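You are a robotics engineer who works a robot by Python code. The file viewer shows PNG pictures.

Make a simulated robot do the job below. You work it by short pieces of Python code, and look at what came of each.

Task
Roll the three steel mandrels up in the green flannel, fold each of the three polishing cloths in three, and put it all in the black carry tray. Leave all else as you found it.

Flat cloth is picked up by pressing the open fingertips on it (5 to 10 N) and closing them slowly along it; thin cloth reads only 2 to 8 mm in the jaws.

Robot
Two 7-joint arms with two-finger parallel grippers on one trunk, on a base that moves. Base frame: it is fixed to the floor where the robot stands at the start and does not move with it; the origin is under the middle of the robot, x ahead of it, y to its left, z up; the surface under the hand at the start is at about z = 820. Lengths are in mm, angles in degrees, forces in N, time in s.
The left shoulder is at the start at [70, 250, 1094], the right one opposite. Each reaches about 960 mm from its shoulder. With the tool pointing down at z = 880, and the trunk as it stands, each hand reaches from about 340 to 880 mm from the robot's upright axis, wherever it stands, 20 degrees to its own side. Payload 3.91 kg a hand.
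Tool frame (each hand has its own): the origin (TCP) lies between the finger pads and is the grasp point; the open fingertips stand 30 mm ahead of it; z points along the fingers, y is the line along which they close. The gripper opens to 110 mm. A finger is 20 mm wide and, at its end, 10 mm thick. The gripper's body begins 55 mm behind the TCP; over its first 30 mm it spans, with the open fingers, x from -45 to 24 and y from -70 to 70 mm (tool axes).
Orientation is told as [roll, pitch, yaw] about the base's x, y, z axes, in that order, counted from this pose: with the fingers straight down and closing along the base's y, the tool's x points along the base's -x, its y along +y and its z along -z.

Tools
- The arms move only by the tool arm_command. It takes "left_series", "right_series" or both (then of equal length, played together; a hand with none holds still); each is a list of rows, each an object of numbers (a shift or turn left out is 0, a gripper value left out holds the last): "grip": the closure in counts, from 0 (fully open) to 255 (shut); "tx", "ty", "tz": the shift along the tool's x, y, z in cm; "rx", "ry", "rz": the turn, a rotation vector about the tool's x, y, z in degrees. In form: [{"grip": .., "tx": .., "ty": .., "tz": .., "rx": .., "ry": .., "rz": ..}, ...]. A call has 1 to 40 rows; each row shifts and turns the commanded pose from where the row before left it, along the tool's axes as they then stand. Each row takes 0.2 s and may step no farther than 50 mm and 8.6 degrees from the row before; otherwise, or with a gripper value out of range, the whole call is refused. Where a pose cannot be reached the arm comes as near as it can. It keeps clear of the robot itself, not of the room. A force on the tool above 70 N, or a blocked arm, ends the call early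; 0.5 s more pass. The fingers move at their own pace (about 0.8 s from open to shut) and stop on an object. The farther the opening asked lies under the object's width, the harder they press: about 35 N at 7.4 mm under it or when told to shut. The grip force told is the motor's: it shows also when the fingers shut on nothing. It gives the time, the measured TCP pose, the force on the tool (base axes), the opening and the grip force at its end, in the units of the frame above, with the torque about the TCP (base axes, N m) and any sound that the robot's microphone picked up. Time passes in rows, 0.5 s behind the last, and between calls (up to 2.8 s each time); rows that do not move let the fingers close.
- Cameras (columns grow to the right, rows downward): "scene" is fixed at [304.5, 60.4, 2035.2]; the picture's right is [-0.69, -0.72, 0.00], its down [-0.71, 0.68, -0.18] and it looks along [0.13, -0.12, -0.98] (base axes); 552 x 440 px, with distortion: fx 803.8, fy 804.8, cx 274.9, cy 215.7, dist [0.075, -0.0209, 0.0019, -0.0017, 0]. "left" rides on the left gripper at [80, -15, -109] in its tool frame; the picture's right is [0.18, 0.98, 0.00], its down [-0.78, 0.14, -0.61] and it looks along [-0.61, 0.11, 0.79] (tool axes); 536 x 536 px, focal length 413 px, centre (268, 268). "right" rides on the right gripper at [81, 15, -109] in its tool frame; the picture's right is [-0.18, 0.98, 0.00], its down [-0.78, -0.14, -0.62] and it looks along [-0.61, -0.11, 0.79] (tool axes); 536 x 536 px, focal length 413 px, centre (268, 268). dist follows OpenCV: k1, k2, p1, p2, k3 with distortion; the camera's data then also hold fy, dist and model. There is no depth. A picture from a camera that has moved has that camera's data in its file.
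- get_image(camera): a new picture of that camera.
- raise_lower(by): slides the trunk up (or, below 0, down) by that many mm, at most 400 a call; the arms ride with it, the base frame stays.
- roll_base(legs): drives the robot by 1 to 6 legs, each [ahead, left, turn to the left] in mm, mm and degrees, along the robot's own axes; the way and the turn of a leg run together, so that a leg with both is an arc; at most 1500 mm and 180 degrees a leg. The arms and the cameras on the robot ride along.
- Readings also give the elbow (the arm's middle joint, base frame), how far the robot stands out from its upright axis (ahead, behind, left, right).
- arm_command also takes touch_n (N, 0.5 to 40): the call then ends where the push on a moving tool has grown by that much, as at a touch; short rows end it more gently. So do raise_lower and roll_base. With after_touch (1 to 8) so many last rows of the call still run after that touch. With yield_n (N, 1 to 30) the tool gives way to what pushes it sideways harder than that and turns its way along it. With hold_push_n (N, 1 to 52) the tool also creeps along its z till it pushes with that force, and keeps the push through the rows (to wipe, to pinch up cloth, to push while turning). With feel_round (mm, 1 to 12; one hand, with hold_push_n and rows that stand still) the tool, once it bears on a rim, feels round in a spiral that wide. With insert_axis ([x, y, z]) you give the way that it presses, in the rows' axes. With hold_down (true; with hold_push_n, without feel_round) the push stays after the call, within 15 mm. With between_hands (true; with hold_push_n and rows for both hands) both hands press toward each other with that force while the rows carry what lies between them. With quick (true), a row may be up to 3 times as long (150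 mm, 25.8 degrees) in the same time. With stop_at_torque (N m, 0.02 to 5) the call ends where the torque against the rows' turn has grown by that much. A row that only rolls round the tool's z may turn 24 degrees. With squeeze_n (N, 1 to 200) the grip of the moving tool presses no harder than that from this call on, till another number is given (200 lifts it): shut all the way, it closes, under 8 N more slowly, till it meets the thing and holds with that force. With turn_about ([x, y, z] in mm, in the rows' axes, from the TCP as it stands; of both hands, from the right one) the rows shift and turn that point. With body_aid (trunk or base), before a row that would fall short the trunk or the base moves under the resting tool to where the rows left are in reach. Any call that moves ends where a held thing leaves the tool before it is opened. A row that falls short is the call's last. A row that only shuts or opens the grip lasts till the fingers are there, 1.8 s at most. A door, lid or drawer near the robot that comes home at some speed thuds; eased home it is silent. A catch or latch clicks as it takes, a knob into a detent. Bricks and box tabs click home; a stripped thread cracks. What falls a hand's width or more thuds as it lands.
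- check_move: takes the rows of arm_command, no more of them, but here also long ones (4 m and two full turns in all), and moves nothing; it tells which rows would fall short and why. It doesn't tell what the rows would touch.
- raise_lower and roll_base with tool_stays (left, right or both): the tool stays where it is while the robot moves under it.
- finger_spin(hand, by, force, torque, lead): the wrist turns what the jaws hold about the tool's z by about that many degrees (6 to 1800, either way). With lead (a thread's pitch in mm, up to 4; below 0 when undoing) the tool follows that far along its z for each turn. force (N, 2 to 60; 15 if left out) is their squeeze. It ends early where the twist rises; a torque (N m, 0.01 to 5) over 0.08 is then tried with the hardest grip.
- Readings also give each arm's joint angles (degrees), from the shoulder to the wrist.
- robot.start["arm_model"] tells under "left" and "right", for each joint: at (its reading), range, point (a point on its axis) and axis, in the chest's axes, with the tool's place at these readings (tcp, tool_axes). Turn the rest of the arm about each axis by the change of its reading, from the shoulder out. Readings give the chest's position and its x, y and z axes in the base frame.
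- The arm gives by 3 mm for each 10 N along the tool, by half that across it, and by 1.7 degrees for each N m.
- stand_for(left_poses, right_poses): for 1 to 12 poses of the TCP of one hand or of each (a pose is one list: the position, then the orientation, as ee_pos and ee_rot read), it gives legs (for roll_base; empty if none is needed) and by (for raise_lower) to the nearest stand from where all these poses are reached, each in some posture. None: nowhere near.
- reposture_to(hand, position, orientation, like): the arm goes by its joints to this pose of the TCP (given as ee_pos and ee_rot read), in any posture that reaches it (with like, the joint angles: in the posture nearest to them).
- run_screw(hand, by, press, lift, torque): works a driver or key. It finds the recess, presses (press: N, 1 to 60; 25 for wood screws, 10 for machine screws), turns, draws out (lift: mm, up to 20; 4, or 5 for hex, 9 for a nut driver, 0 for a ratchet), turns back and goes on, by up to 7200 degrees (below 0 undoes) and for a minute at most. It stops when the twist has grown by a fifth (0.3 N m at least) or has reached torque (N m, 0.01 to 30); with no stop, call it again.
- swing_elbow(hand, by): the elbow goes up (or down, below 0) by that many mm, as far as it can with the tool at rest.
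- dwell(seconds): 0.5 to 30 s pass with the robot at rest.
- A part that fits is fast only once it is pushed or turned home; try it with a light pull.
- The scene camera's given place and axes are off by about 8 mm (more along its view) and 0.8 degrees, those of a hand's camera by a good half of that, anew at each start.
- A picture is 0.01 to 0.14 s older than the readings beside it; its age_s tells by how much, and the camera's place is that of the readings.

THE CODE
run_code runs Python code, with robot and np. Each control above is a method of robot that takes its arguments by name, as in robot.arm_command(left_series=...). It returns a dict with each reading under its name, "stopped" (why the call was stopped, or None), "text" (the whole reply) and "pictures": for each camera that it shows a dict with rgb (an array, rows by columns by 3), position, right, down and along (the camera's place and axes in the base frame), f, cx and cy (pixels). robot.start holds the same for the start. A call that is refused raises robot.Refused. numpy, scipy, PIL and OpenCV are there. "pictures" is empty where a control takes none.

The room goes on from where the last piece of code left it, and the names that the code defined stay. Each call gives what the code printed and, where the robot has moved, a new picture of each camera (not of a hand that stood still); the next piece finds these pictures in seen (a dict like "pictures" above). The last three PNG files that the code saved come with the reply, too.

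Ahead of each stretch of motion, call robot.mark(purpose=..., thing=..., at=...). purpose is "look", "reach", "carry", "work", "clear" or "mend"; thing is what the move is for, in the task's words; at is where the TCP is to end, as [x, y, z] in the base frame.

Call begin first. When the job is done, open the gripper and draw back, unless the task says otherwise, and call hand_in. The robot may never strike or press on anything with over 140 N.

Request:
begin()

```text
The code runs in /workdir/runs/start0.
time: 0.0
left_ee_pos: [597.9, 179.6, 1010.3]
left_ee_rot: [-0.1, 0.0, 0.6]
left_ft_force: [0.0, 0.0, 0.0]
left_torque: [0.0, 0.0, 0.0]
left_finger_gap: 110.0
left_finger_force: 0.0
left_joint angles: [99.8, 38.8, -87.4, 97.3, 98.7, -97.4, 59.8]
left_elbow: [389.0, 485.0, 1151.1]
right_ee_pos: [449.8, -226.8, 1019.6]
right_ee_rot: [-0.3, 0.0, 0.2]
right_ft_force: [0.0, 0.0, 0.0]
right_torque: [0.0, 0.0, 0.0]
right_finger_gap: 110.0
right_finger_force: 0.1
right_joint angles: [105.0, 54.9, -87.2, 124.7, -74.6, 97.6, -109.2]
right_elbow: [308.0, -566.0, 1159.0]
trunk travel left (down, up): [-529.0, 411.0]
robot x, y, heading: [2.1, 4.1, -0.0]
stands out: [650.0, 290.0, 560.0, 640.0]
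chest position: [4.1, -0.3, 1093.9]
chest axes: [[1.0, 0.0, -0.0038], [0.0, 1.0, 0.0003], [0.0038, -0.0003, 1.0]]
at 0 s; pictures: scene, right, left
```

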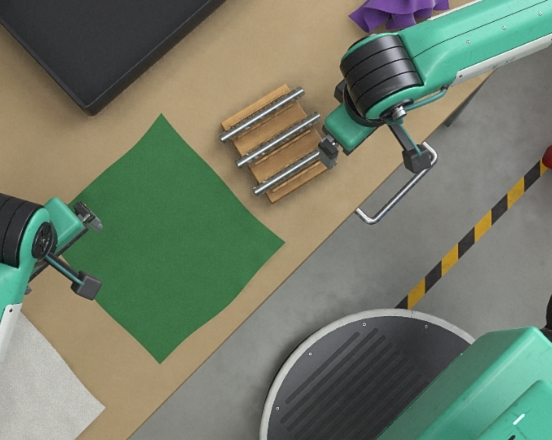

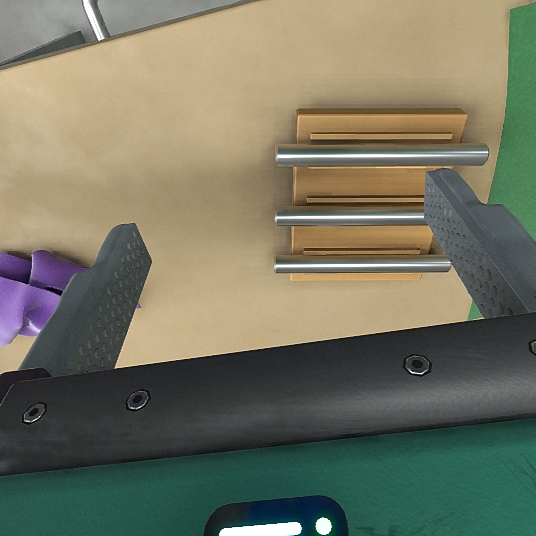

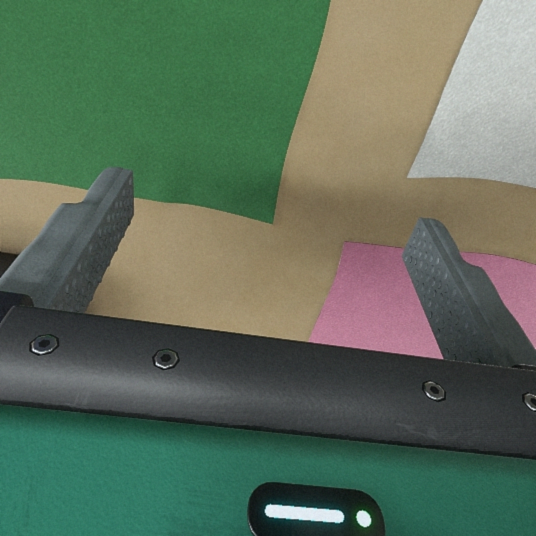

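```python
import numpy as np, cv2, json
from PIL import Image
st=robot.start
print(st.keys())
for k,v in st['pictures'].items():
    print(k,{a:(b if a!='rgb' else b.shape) for a,b in v.items()})
print(json.dumps(st['arm_model'],default=str)[:3000])
print([m for m in dir(robot) if not m.startswith('_')])
```

```text
dict_keys(['stopped', 'text', 'time', 'left_ee_pos', 'left_ee_rot', 'left_ft_force', 'left_torque', 'left_finger_gap', 'left_finger_force', 'left_joint angles', 'left_elbow', 'right_ee_pos', 'right_ee_rot', 'right_ft_force', 'right_torque', 'right_finger_gap', 'right_finger_force', 'right_joint angles', 'right_elbow', 'trunk travel left (down, up)', 'robot x, y, heading', 'stands out', 'chest position', 'chest axes', 'pictures', 'arm_model'])
scene {'position': array([ 304.5,   60.4, 2035.2]), 'right': array([-0.689 , -0.7248,  0.    ]), 'down': array([-0.7135,  0.6782, -0.1758]), 'along': array([ 0.1274, -0.1211, -0.9844]), 'f': 803.8, 'cx': 274.9, 'cy': 215.7, 'fy': 804.8, 'dist': array([ 0.075 , -0.0209,  0.0019, -0.0017,  0.    ]), 'model': 'radial', 'age_s': 0.076, 'rgb': (440, 552, 3)}
right {'position': array([ 368.9, -212.2, 1127.6]), 'right': array([ 0.175 ,  0.9846, -0.0071]), 'down': array([ 0.7764, -0.1336,  0.616 ]), 'along': array([ 0.6055, -0.1133, -0.7878]), 'f': 412.7, 'cx': 268.0, 'cy': 268.0, 'age_s': 0.038, 'rgb': (536, 536, 3)}
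left {'position': array([ 517.3,  164.9, 1119.2]), 'right': array([-0.1875,  0.9822, -0.0042]), 'down': array([0.7752, 0.1506, 0.6135]), 'along': array([ 0.6034,  0.1118, -0.7897]), 'f': 412.7, 'cx': 268.0, 'cy': 268.0, 'age_s': 0.047, 'rgb': (536, 536, 3)}
{"left": {"at": [99.84, 38.83, -87.4, 97.31, 98.72, -97.44, 59.79], "range": [[-66.0, 170.0], [-23.0, 147.0], [-147.0, 147.0], [2.0, 144.0], [-164.0, 164.0], [-115.0, 115.0], [-172.0, 172.0]], "point": [[65.8, 174.7, 0.5], [65.8, 250.3, 0.5], [157.8, 325.6, 16.8], [384.8, 485.6, 57.9], [461.5, 395.2, 77.1], [588.9, 181.0, 111.3], [589.2, 180.8, 56.3]], "axis": [[0.0, -1.0, 0.0003], [-0.1746, 0.0003, 0.9846], [-0.767, -0.6271, -0.1359], [0.2025, -0.0357, -0.9786], [-0.5063, 0.8516, -0.1358], [-0.8593, -0.5115, -0.0043], [-0.0069, 0.0032, 1.0]], "slides": [false, false, false, false, false, false, false], "tcp": [590.2, 180.4, -78.7], "tool_axes": [[-0.9999, -0.0097, -0.0069], [-0.0096, 0.9999, -0.0033], [0.0069, -0.0032, -1.0]]}, "right": {"at": [104.96, 54.88, -87.17, 124.69, -74.58, 97.58, -109.19], "range": [[-66.0, 170.0], [-23.0, 147.0], [-147.0, 147.0], [2.0, 144.0], [-164.0, 164.0], [-115.0, 115.0], [-172.0, 172.0]], "point": [[65.8, -174.1, 0.6], [65.8, -249.7, 0.7], [132.4, -347.8, 18.8], [303.4, -565.3, 66.2], [359.5, -461.2, 87.0], [440.4, -225.2, 119.4], [440.8, -225.5, 64.4]], "axis": [[0.0, -1.0, 0.0003], [0.2618, -0.0003, -0.9651], [0.5552, -0.8179, 0.1509], [-0.3004, -0.0281, 0.9534], [0.3217, 0.938, 0.129], [-0.9455, 0.3256, -0.0094], [0.008, -0.0058, -1.0]], "slides": [false, false, false, false, false, false, false], "tcp": [441.9, -226.3, -70.6], "tool_axes": [[-1.0, -0.0034, -0.008], [-0.0033, 1.0, -0.0058], [0.008, -0.0058, -1.0]]}}
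['Refused', 'start']
at 0 s; pictures: none, as the robot has not moved
```

```python
from scipy.spatial.transform import Rotation as Rot
def proj(cam,P):
    P=np.asarray(P,float); d=P-cam['position']
    x=d@cam['right']; y=d@cam['down']; z=d@cam['along']
    z=np.where(z>1,z,np.nan)
    u=x/z; v=y/z
    if 'dist' in cam and cam['dist'] is not None:
        k1,k2,p1,p2,k3=cam['dist']; r2=u*u+v*v
        rad=1+k1*r2+k2*r2**2+k3*r2**3
        u,v=u*rad+2*p1*u*v+p2*(r2+2*u*u), v*rad+p1*(r2+2*v*v)+2*p2*u*v
    return np.stack([cam['cx']+cam['f']*u, cam['cy']+cam.get('fy',cam['f'])*v],-1)
def ray(cam,px):
    px=np.asarray(px,float).reshape(-1,2)
    K=np.array([[cam['f'],0,cam['cx']],[0,cam.get('fy',cam['f']),cam['cy']],[0,0,1]])
    n=cv2.undistortPoints(px.reshape(-1,1,2),K,np.array(cam['dist']) if 'dist' in cam else None).reshape(-1,2)
    return n[:,:1]*cam['right']+n[:,1:]*cam['down']+cam['along']
def bp(cam,px,z=820):
    r=ray(cam,px); t=(z-cam['position'][2])/r[:,2]
    return cam['position']+t[:,None]*r
def ortho(cam,x0,x1,y0,y1,z=820,s=1.0,grid=50,name=None):
    # picture: up = +x, left = +y
    H=int((x1-x0)*s);W=int((y1-y0)*s)
    X=x1-(np.arange(H)+.5)/s; Y=y1-(np.arange(W)+.5)/s
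    P=np.stack(np.broadcast_arrays(X[:,None],Y[None,:],np.full((1,1),float(z))),-1)
    uv=np.nan_to_num(proj(cam,P),nan=-99).astype(np.float32)
    im=cv2.remap(cam['rgb'],uv[...,0],uv[...,1],cv2.INTER_CUBIC)
    if grid:
        ov=im.copy()
        for x in range(int(np.ceil(x0/grid)*grid),int(x1)+1,grid):
            r=int((x1-x)*s); cv2.line(ov,(0,r),(W,r),(255,255,255),1)
        for y in range(int(np.ceil(y0/grid)*grid),int(y1)+1,grid):
            c=int((y1-y)*s); cv2.line(ov,(c,0),(c,H),(255,255,255),1)
        im=cv2.addWeighted(im,.75,ov,.25,0)
        for x in range(int(np.ceil(x0/grid)*grid),int(x1)+1,grid):
            cv2.putText(im,str(x),(2,int((x1-x)*s)-2),0,.38,(255,255,0),1,cv2.LINE_AA)
        for y in range(int(np.ceil(y0/grid)*grid),int(y1)+1,grid):
            cv2.putText(im,str(y),(int((y1-y)*s)+2,11),0,.38,(0,255,255),1,cv2.LINE_AA)
    if name: Image.fromarray(im).save(name)
    return im
def big(cam,name,box=None,k=2):
    im=cam['rgb']
    if box: im=im[box[1]:box[3],box[0]:box[2]]
    Image.fromarray(cv2.resize(im,None,fx=k,fy=k,interpolation=cv2.INTER_CUBIC)).save(name)
P0=st['pictures']
ortho(P0['scene'],100,1000,-550,600,name='o_scene.png')
ortho(P0['left'],350,1000,-150,700,s=1.2,name='o_left.png')
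ortho(P0['right'],300,800,-600,50,s=1.5,name='o_right.png')
```

```text
at 0 s; pictures: o_scene.png, o_left.png, o_right.png
```

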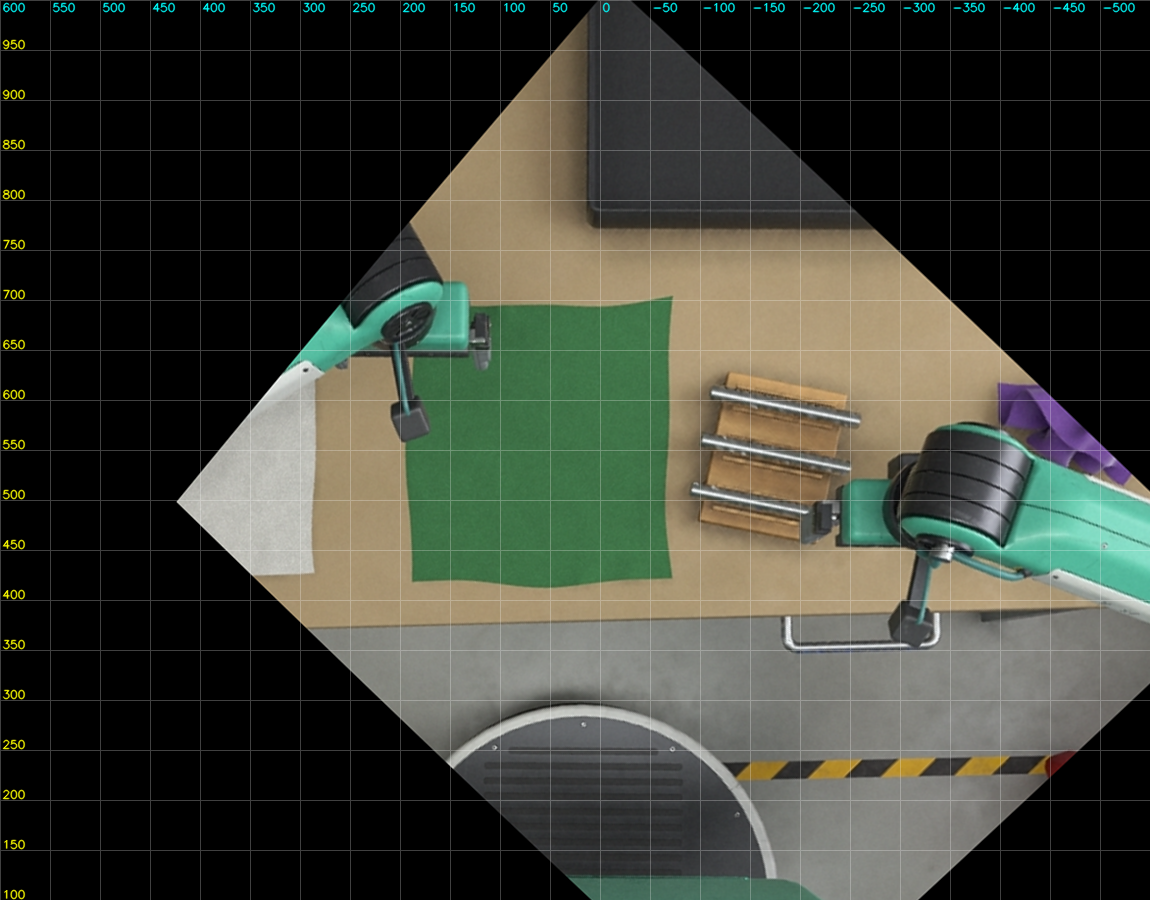

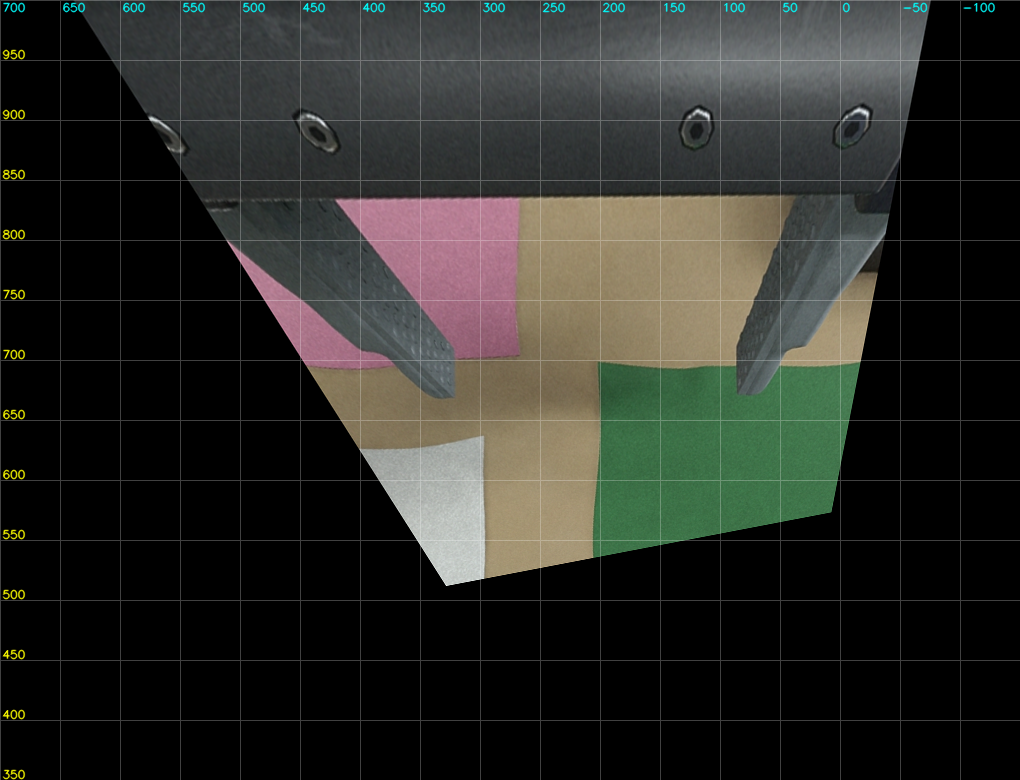

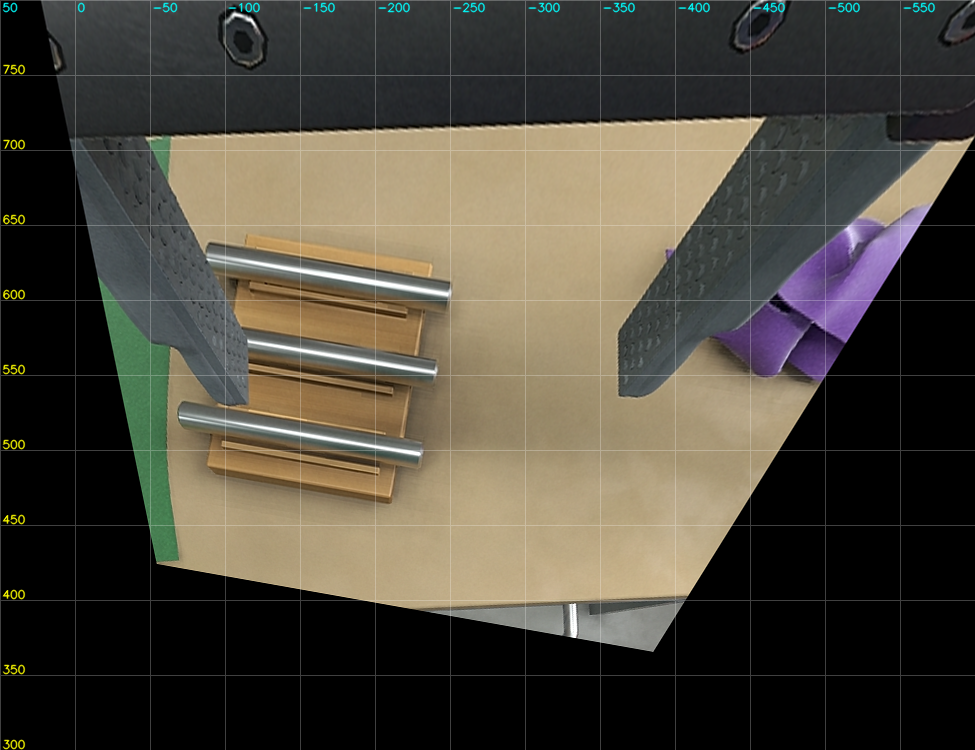

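```python
big(P0['right'],'a.png',(255,90,536,320),4)
big(P0['scene'],'b.png',(205,70,355,220),7)
big(P0['scene'],'c.png',(330,0,480,60),7)
```

```text
at 0 s; pictures: a.png, b.png, c.png
```

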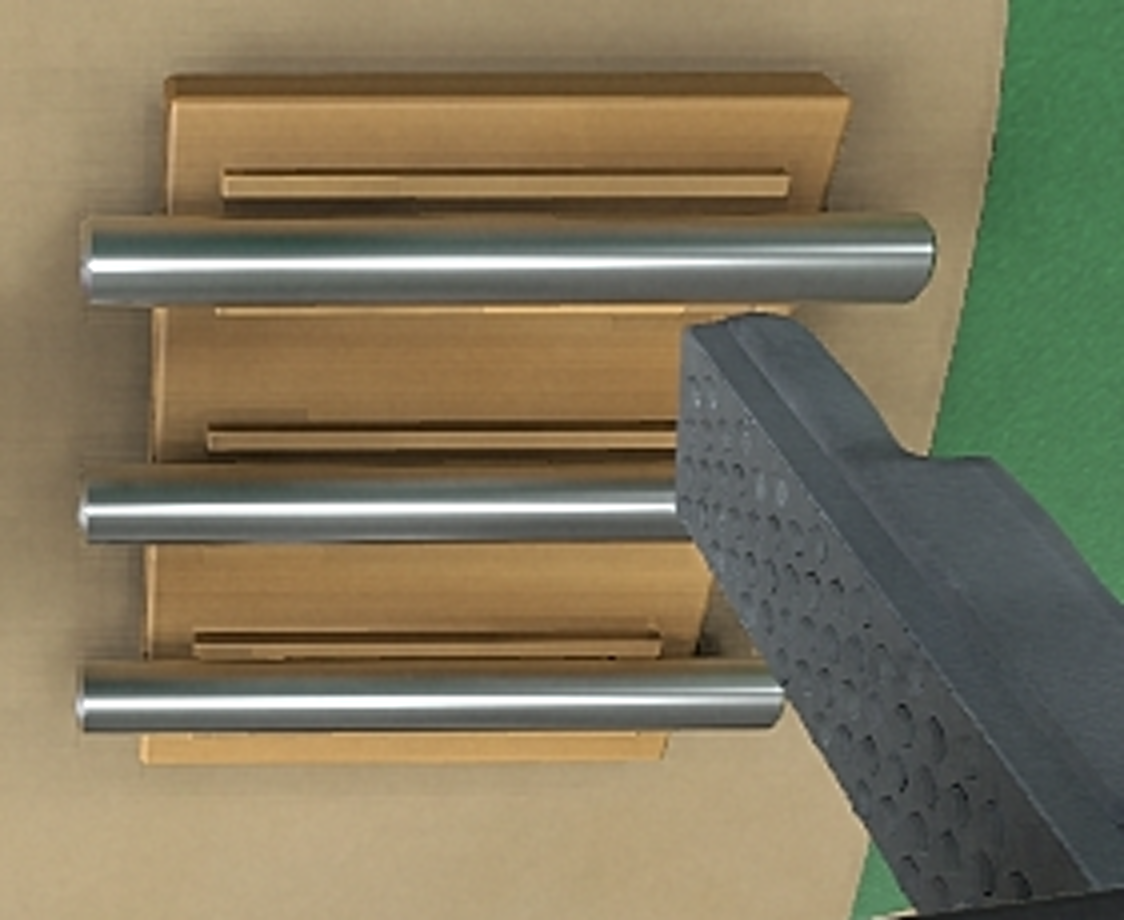

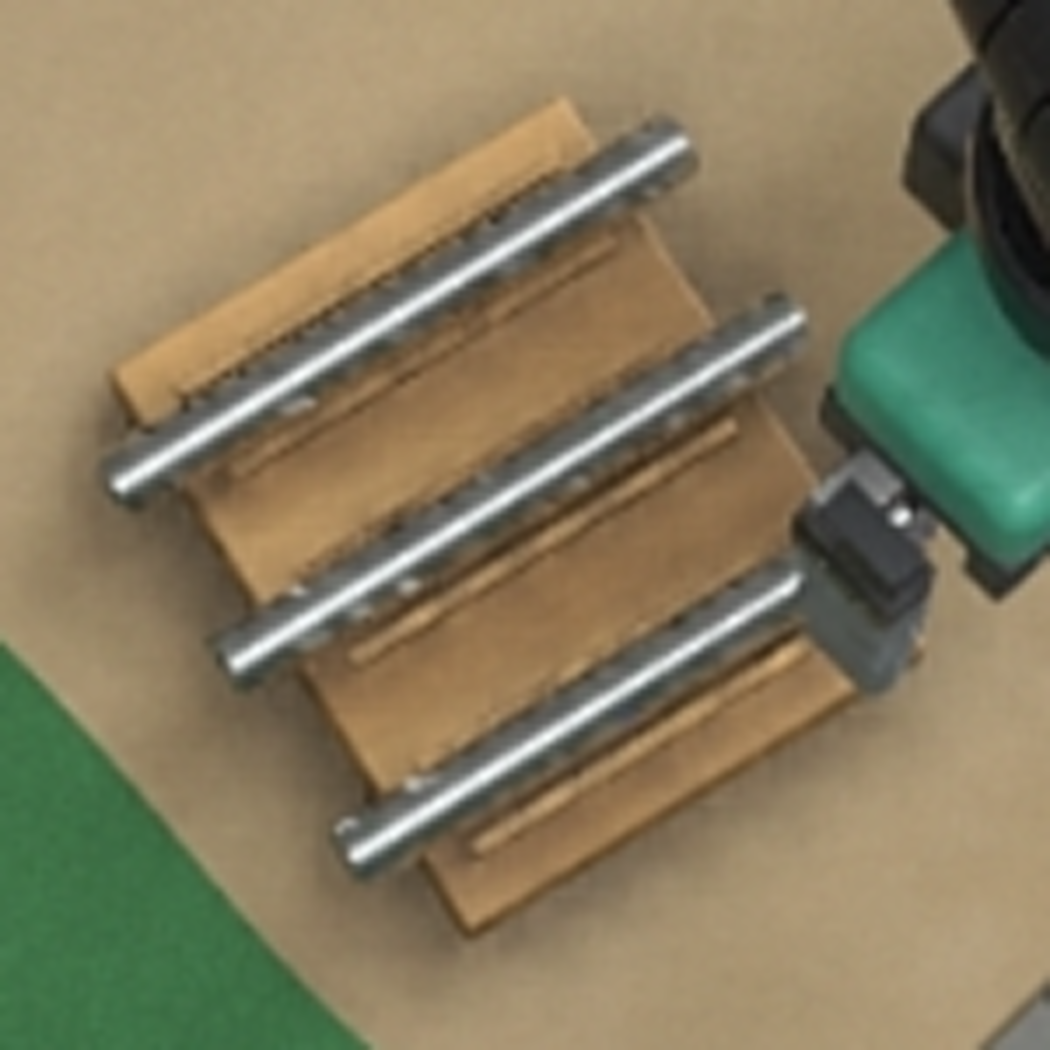

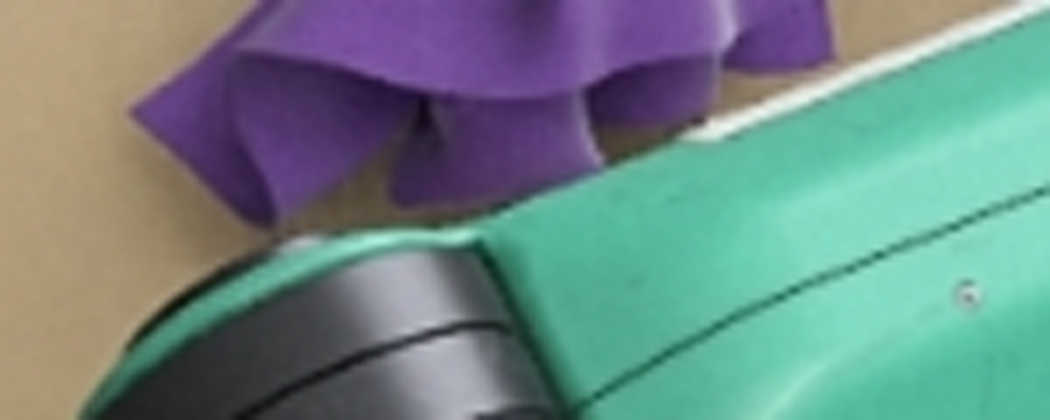

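```python
cr=P0['right']; cs=P0['scene']
fa=lambda p:(np.array(p,float)+.5)/4-.5+[255,90]
fb=lambda p:(np.array(p,float)+.5)/7-.5+[205,70]
np.set_printoptions(precision=1,suppress=True)
print('rack bottom',bp(cr,fa([[826,72],[166,75]]),820))
for z in (828,832,836,840,844): print(z,bp(cr,fa([[851,97],[172,98]]),z).ravel())
for z in (836,840,844,848,852):
    a=bp(cr,fa([[88,260],[924,258],[86,505],[83,696],[778,694]]),z)
    b=bp(cs,fb([[120,480],[680,146],[232,660],[790,318],[352,848]]),z)
    print(z,'R',a[:,:2].ravel(),'len',np.linalg.norm(a[0]-a[1]).round(1),np.linalg.norm(a[3]-a[4]).round(1),'sp',np.linalg.norm(a[0]-a[3]).round(1))
    print(z,'S',b[:,:2].ravel(),'len',np.linalg.norm(b[0]-b[1]).round(1),np.linalg.norm(b[2]-b[3]).round(1),'sp',np.linalg.norm(b[0]-b[4]).round(1))
for p,q in (([500,214],[500,305]),([400,464],[400,545]),([400,660],[400,733])):
    r=ray(cr,fa([p,q])); r/=np.linalg.norm(r,axis=1)[:,None]
    c=bp(cr,fa([(np.array(p)+q)/2]),843)[0]
    print('dia',np.linalg.norm(r[0]-r[1])*np.linalg.norm(c-cr['position']))
print('flannel corner R',bp(cr,[[510,9]],821),'S',bp(cs,[[285,242],[161,113],[161,364]],821))
print('L',bp(P0['left'],[[274,223]],821))
```

```text
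rack bottom [[ 484.   -93.   820. ]
 [ 463.9 -210.6  820. ]]
828 [ 486.3  -91.3  828.   465.6 -210.1  828. ]
832 [ 484.7  -92.9  832.   464.3 -210.1  832. ]
836 [ 483.1  -94.5  836.   463.  -210.1  836. ]
840 [ 481.6  -96.1  840.   461.7 -210.2  840. ]
844 [ 480.   -97.7  844.   460.4 -210.2  844. ]
836 R [ 489.5 -229.3  515.5  -77.9  541.  -238.1  589.3 -246.8  614.8  -95.2] len 153.6 153.8 sp 101.3
836 S [ 604.  -111.3  574.4 -253.8  557.4 -101.4  529.  -244.   508.7  -91.6] len 145.6 145.4 sp 97.3
840 R [ 487.8 -229.   513.5  -79.8  538.6 -237.8  586.2 -246.3  611.4  -96.8] len 151.5 151.7 sp 99.9
840 S [ 603.  -110.7  573.5 -252.7  556.6 -100.8  528.3 -242.9  508.1  -91.1] len 145.1 144.9 sp 97.0
844 R [ 486.2 -228.8  511.5  -81.6  536.3 -237.4  583.2 -245.9  608.1  -98.4] len 149.4 149.6 sp 98.5
844 S [ 602.  -110.2  572.6 -251.7  555.7 -100.3  527.5 -241.9  507.4  -90.6] len 144.6 144.4 sp 96.7
848 R [ 484.5 -228.6  509.5  -83.4  533.9 -237.1  580.2 -245.4  604.7 -100. ] len 147.2 147.5 sp 97.1
848 S [ 601.  -109.6  571.7 -250.7  554.9  -99.8  526.8 -240.9  506.7  -90.1] len 144.1 143.9 sp 96.3
852 R [ 482.9 -228.3  507.5  -85.3  531.5 -236.7  577.2 -244.9  601.3 -101.6] len 145.1 145.4 sp 95.7
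852 S [ 600.  -109.   570.8 -249.6  554.   -99.2  526.  -239.9  506.   -89.6] len 143.6 143.4 sp 96.0
dia 15.805790201829993
dia 15.975708427591885
dia 15.814238790332128
flannel corner R [[426.4 -69.7 821. ]] S [[421.5 -72.1 821. ]
 [702.8 -72.2 821. ]
 [416.5 186.1 821. ]]
L [[697.  203.1 821. ]]
at 0 s; pictures: none, as the robot has not moved
```

```python
from scipy.spatial.transform import Slerp
from scipy.interpolate import PchipInterpolator
R0=np.diag([-1.,1,-1])
def RM(rpy): return Rot.from_euler('xyz',rpy,degrees=True).as_matrix()@R0
def RPY(R): return Rot.from_matrix(R@R0).as_euler('xyz',degrees=True)
S={'r':st}
LOG=[]
def cur(h): 
    r=S['r']; return np.array(r[h+'_ee_pos'],float),RM(r[h+'_ee_rot'])
def G(gap): return float(np.clip(round(255*(1-gap/110.)),0,255))
def toR(o): 
    o=np.asarray(o,float); return o if o.shape==(3,3) else RM(o)
def dense(h,wps,blend=25,start=None):
    """wps: list of (pos, ori or None, gap or None). Returns dense smooth path with cost parameter."""
    p,R=start if start is not None else cur(h)
    g=S['r'][h+'_finger_gap']
    P=[p];Rs=[R];Gs=[g];useg=False
    for w in wps:
        P.append(np.array(w[0],float)); Rs.append(toR(w[1]) if len(w)>1 and w[1] is not None else Rs[-1])
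        if len(w)>2 and w[2] is not None: Gs.append(w[2]); useg=True
        else: Gs.append(Gs[-1])
    P=np.array(P); rr=Rot.from_matrix(np.array(Rs))
    d=[max(np.linalg.norm(P[i+1]-P[i]),np.degrees((rr[i].inv()*rr[i+1]).magnitude())*50/8.6,1e-3) for i in range(len(P)-1)]
    s=np.r_[0,np.cumsum(d)]
    return dict(s=s,P=P,sl=Slerp(s,rr),G=np.array(Gs,float),useg=useg,blend=blend,start=(p,R))
def at(D,u):
    s=D['s'];L=s[-1];x=u*L
    b=min(D['blend'],x,L-x)
    xs=np.clip(x+np.linspace(-b,b,21),0,L)
    p=np.array([np.interp(xs,s,D['P'][:,k]).mean() for k in range(3)])
    R=D['sl'](xs).mean().as_matrix()
    return p,R,float(np.interp(x,s,D['G']))
def ease(n,k=2.0):
    v=np.minimum(1,np.minimum((np.arange(n)+.7)/k,(n-np.arange(n)-.3)/k)); return np.cumsum(v)/v.sum()
def rows_from(start,poses):
    p,R=start; out=[]
    for q in poses:
        t=R.T@(q[0]-p)/10; rv=Rot.from_matrix(R.T@q[1]).as_rotvec(degrees=True)
        row=dict(tx=float(t[0]),ty=float(t[1]),tz=float(t[2]),rx=float(rv[0]),ry=float(rv[1]),rz=float(rv[2]))
        if len(q)>2 and q[2] is not None: row['grip']=G(q[2])
        out.append(row); p,R=q[0],q[1]
    return out
def plan(left=None,right=None,step=46,blend=25,nmin=1,k=2.0,starts={}):
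    Ds={h:dense(h,w,blend,starts.get(h)) for h,w in (('left',left),('right',right)) if w}
    n=nmin
    while max(D['s'][-1] for D in Ds.values())*np.diff(np.r_[0,ease(n,k)]).max()>step: n+=1
    out={}
    for h,D in Ds.items():
        ps=[at(D,min(u,1)) for u in ease(n,k)]
        if not D['useg']: ps=[q[:2] for q in ps]
        out[h+'_series']=rows_from(D['start'],ps)
    return out
def show(r,hands=('left','right')):
    print('t',r['time'],'stopped',r['stopped'])
    for h in hands:
        print(' ',h,r[h+'_ee_pos'],r[h+'_ee_rot'],'F',r[h+'_ft_force'],'T',r[h+'_torque'],'gap',r[h+'_finger_gap'],r[h+'_finger_force'],'J',r[h+'_joint angles'])
    extra=[l for l in r['text'].split('\n') if not l.startswith(('left_','right_','time','trunk','robot x','stands','chest'))]
    if extra: print('  ',' | '.join(extra))
def cmd(ser,quiet=False,**kw):
    r=robot.arm_command(**ser,**kw); S['r']=r; LOG.append(r)
    if not quiet: show(r,[h for h in ('left','right') if h+'_series' in ser])
    return r
def go(left=None,right=None,step=46,blend=25,nmin=1,k=2.0,starts={},**kw):
    return cmd(plan(left,right,step,blend,nmin,k,starts),**kw)
def chk(left=None,right=None,**kw):
    ser=plan(left,right,**kw); r=robot.check_move(**ser); print(len(list(ser.values())[0]),'rows:',r['text']); return r
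M=[np.array([498.9,-155.2]),np.array([548.8,-163.8]),np.array([595.7,-172.2])]
YM=-99.7
chk(left=[([470,400,1230],[0,0,0])],right=[([*M[0],935],[0,0,YM],40)])
```

```text
15 rows: every row is in reach
at 0 s; pictures: scene
```

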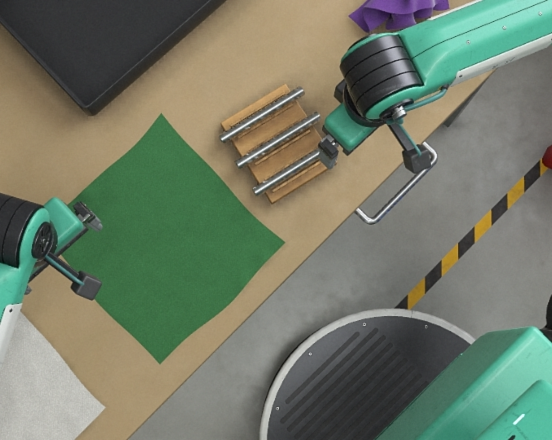

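```python
robot.mark(purpose='reach',thing='first steel mandrel',at=[*M[0],920])
r=go(left=[([440,400,1230],[0,0,0])],right=[([*M[0],920],[0,0,YM],40)])
print(r['chest position'], r['pictures'].keys())
```

```text
t 4.2 stopped None
  left [438.4, 401.0, 1230.7] [0.1, 0.0, -0.2] F [-0.1, -0.2, 0.0] T [0.03, -0.02, -0.02] gap 110.0 0.0 J [149.1, 64.3, -111.9, 102.7, 121.8, -115.5, 40.6]
  right [497.4, -154.9, 921.1] [0.2, 0.0, -99.7] F [0.0, 0.5, 0.0] T [-0.06, 0.0, 0.0] gap 41.8 0.0 J [99.1, 42.5, -97.8, 117.5, -85.1, 85.4, -5.9]
   left joints allow a turn about the tool's z of: [210.0, -140.0] | right joints allow a turn about the tool's z of: [180.0, -160.0]
[3.2, 0.7, 1093.7] dict_keys([])
at 4 s; pictures: scene, right, left
```

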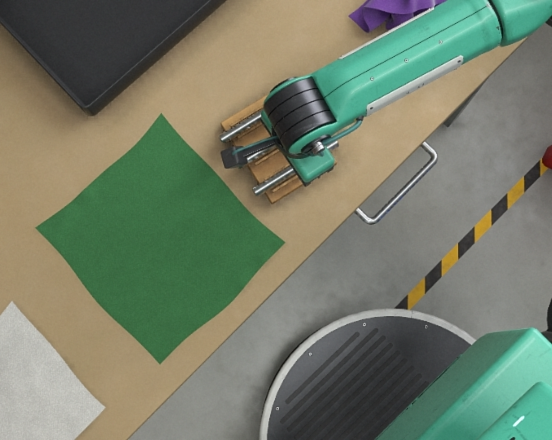

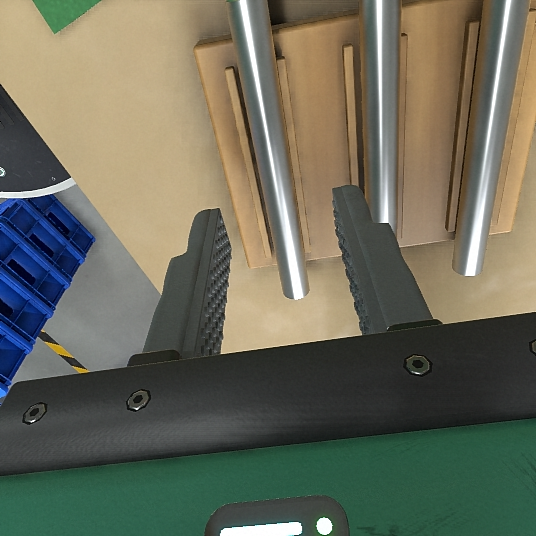

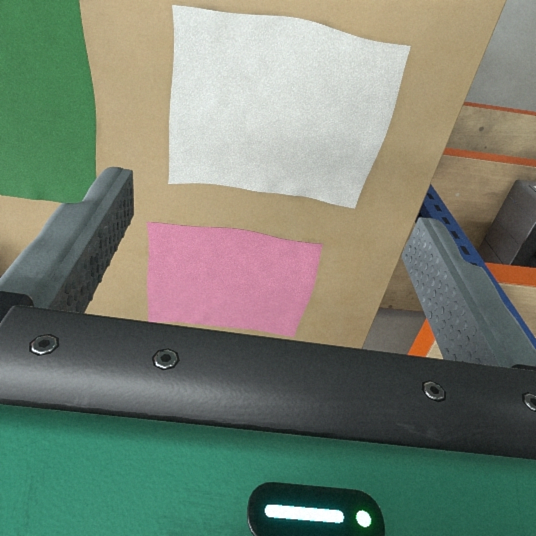

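```python
P1=dict(seen)
ortho(P1['left'],380,1000,50,700,s=1.5,name='o_left.png')
ortho(P1['right'],420,660,-300,-40,z=844,s=3.5,grid=20,name='o_right.png')
def tri(obs):
    A=np.zeros((3,3));b=np.zeros(3)
    for c,px in obs:
        d=ray(c,px)[0]; d/=np.linalg.norm(d); Mx=np.eye(3)-np.outer(d,d); A+=Mx; b+=Mx@c['position']
    X=np.linalg.solve(A,b); return X,[np.round(proj(c,X)-np.array(px),1) for c,px in obs]
big(P1['right'],'a.png',(170,0,536,320),3)
```

```text
at 4 s; pictures: o_left.png, o_right.png, a.png
```

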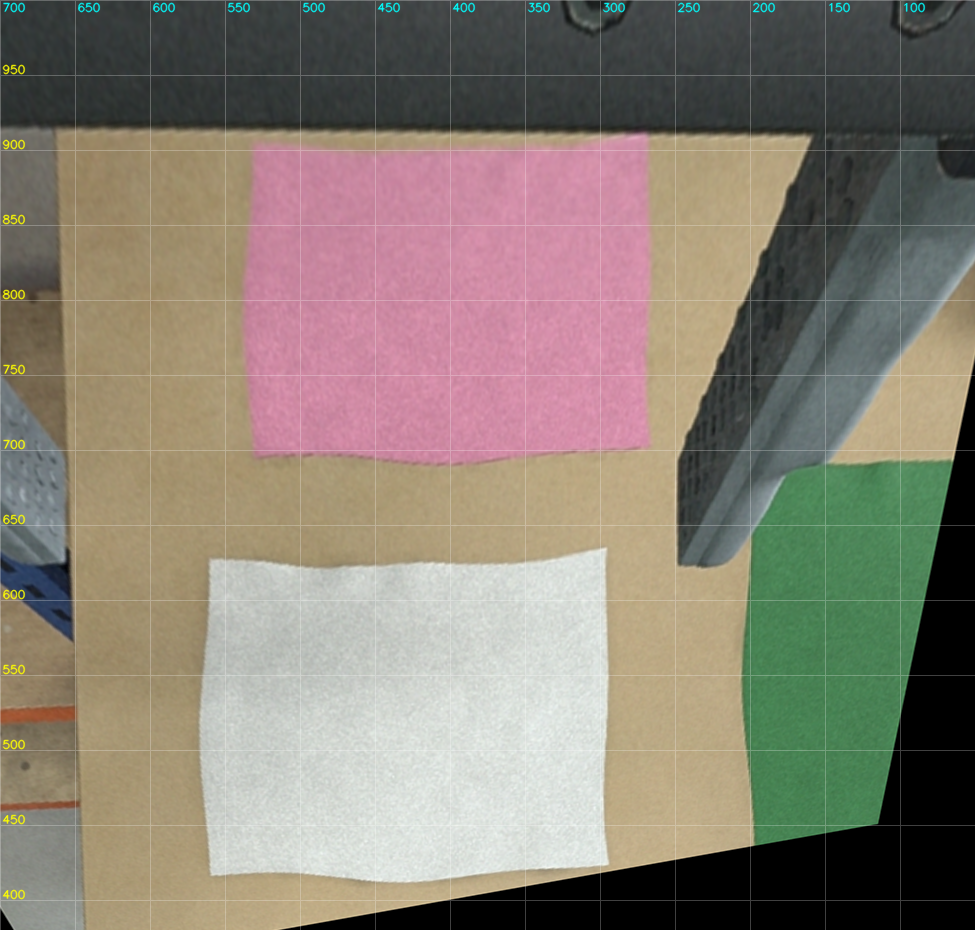

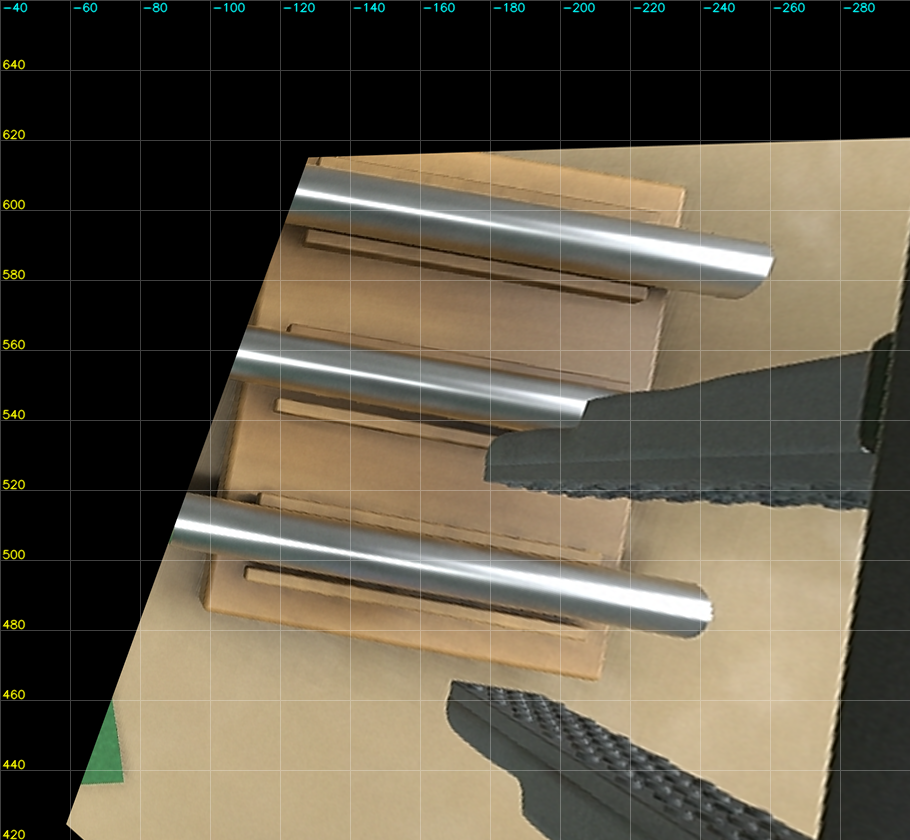

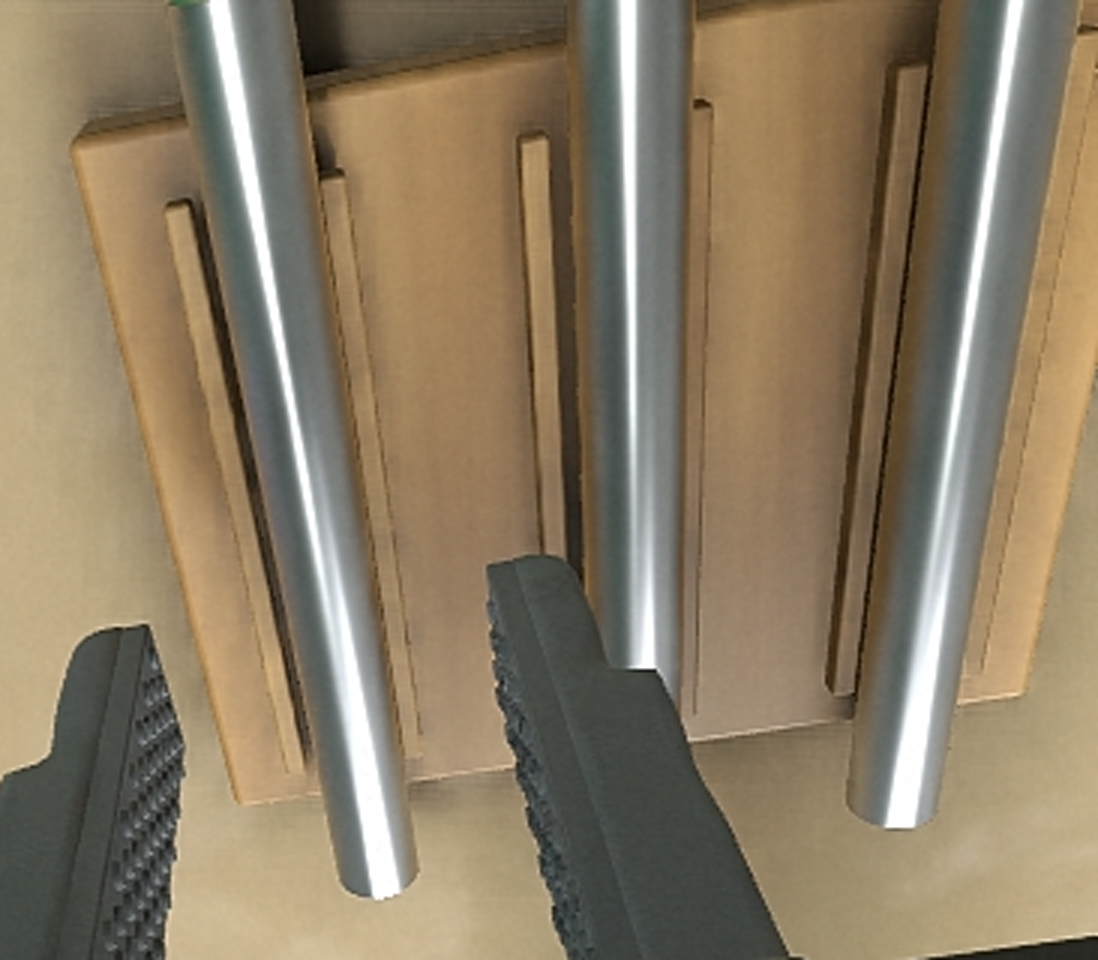

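```python
c1=P1['right']
fc=lambda p:(np.array(p,float)+.5)/3-.5+[170,0]
print('board corner near-left',tri([(cr,fa([851,97])),(c1,fc([72,143]))]))
print('board corner near-right',tri([(cr,fa([172,98])),(c1,fc([236,804]))]))
print('board corner far-right',tri([(cr,fa([140,765])),(c1,fc([1026,695]))]))
print('rib1 left end',tri([(cr,fa([789,185])),(c1,fc([178,206]))]))
print('rib5 left end',tri([(cr,fa([660,648])),(c1,fc([911,66]))]))
print('rib5 right end',tri([(cr,fa([194,650])),(c1,fc([846,692]))]))
print('flannel corner',tri([(cr,[510,9]),(c1,[54,33])]))
# axes of the mandrels: intersect the planes through each camera and the mid-line
def plane(c,p,q):
    r=ray(c,[p,q]); n=np.cross(r[0],r[1]); n/=np.linalg.norm(n); return n,n@c['position']
for a,b,y in (((fa([150,261]),fa([880,257])),(fc([238,30]),fc([374,860])),-157),((fa([150,697]),fa([740,694])),(fc([1006,20]),fc([894,790])),-174),((fa([150,505]),fa([640,503])),(fc([630,20]),fc([631,500])),-165)):
    n1,d1=plane(cr,*a);n2,d2=plane(c1,*b)
    print(np.linalg.solve([n1,n2,[0,1,0]],[d1,d2,y]),np.cross(n1,n2)/np.linalg.norm(np.cross(n1,n2))*100)
# fingertips in the camera
p,R=cur('right')
for sy in(-1,1):
    print('tip',[proj(c1,p+R@np.array([sx*10,sy*20.9,30])) for sx in(1,-1)])
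print(fc([148,626]),fc([186,745]),fc([487,566]))
```

```text
board corner near-left (array([483.5, -97.4, 838.7]), [array([-2.9,  2.5]), array([-5.2, -3. ])])
board corner near-right (array([ 463. , -211.4,  840.8]), [array([-1.5,  2.6]), array([-3. , -1.4])])
board corner far-right (array([ 606.8, -236.9,  842.3]), [array([-0.2,  0.7]), array([-1.3, -0.6])])
rib1 left end (array([ 495. , -108.6,  844.9]), [array([-2.8,  2.7]), array([-5.3, -2.9])])
rib5 left end (array([ 589.8, -125.7,  847.8]), [array([-0.8,  1.5]), array([-3.6, -1.4])])
rib5 right end (array([ 574.7, -221.2,  846.7]), [array([-0.5,  1.5]), array([-2.4, -1.1])])
flannel corner (array([426.5, -73.3, 825.2]), [array([-3.2,  2.3]), array([-4.6, -2.6])])
[ 499.8 -157.   841. ] [-18.3 -98.2   4. ]
[ 597.1 -174.   841.9] [-17.1 -98.5   1. ]
[ 549.4 -165.   842.5] [-18.6 -98.2   3.5]
tip [array([209.2, 199.3]), array([222.2, 242.4])]
tip [array([319.8, 181.2]), array([325. , 226.9])]
[219.  208.3] [231.7 248. ] [332.  188.3]
at 4 s; pictures: none, as the robot has not moved
```

```python
from scipy.optimize import least_squares
big(P0['right'],'a.png',(90,150,536,330),3)
big(P1['right'],'b.png',(170,165,420,300),5)
big(P0['left'],'c.png',(60,150,500,310),3)
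```

```text
at 4 s; pictures: a.png, b.png, c.png
```

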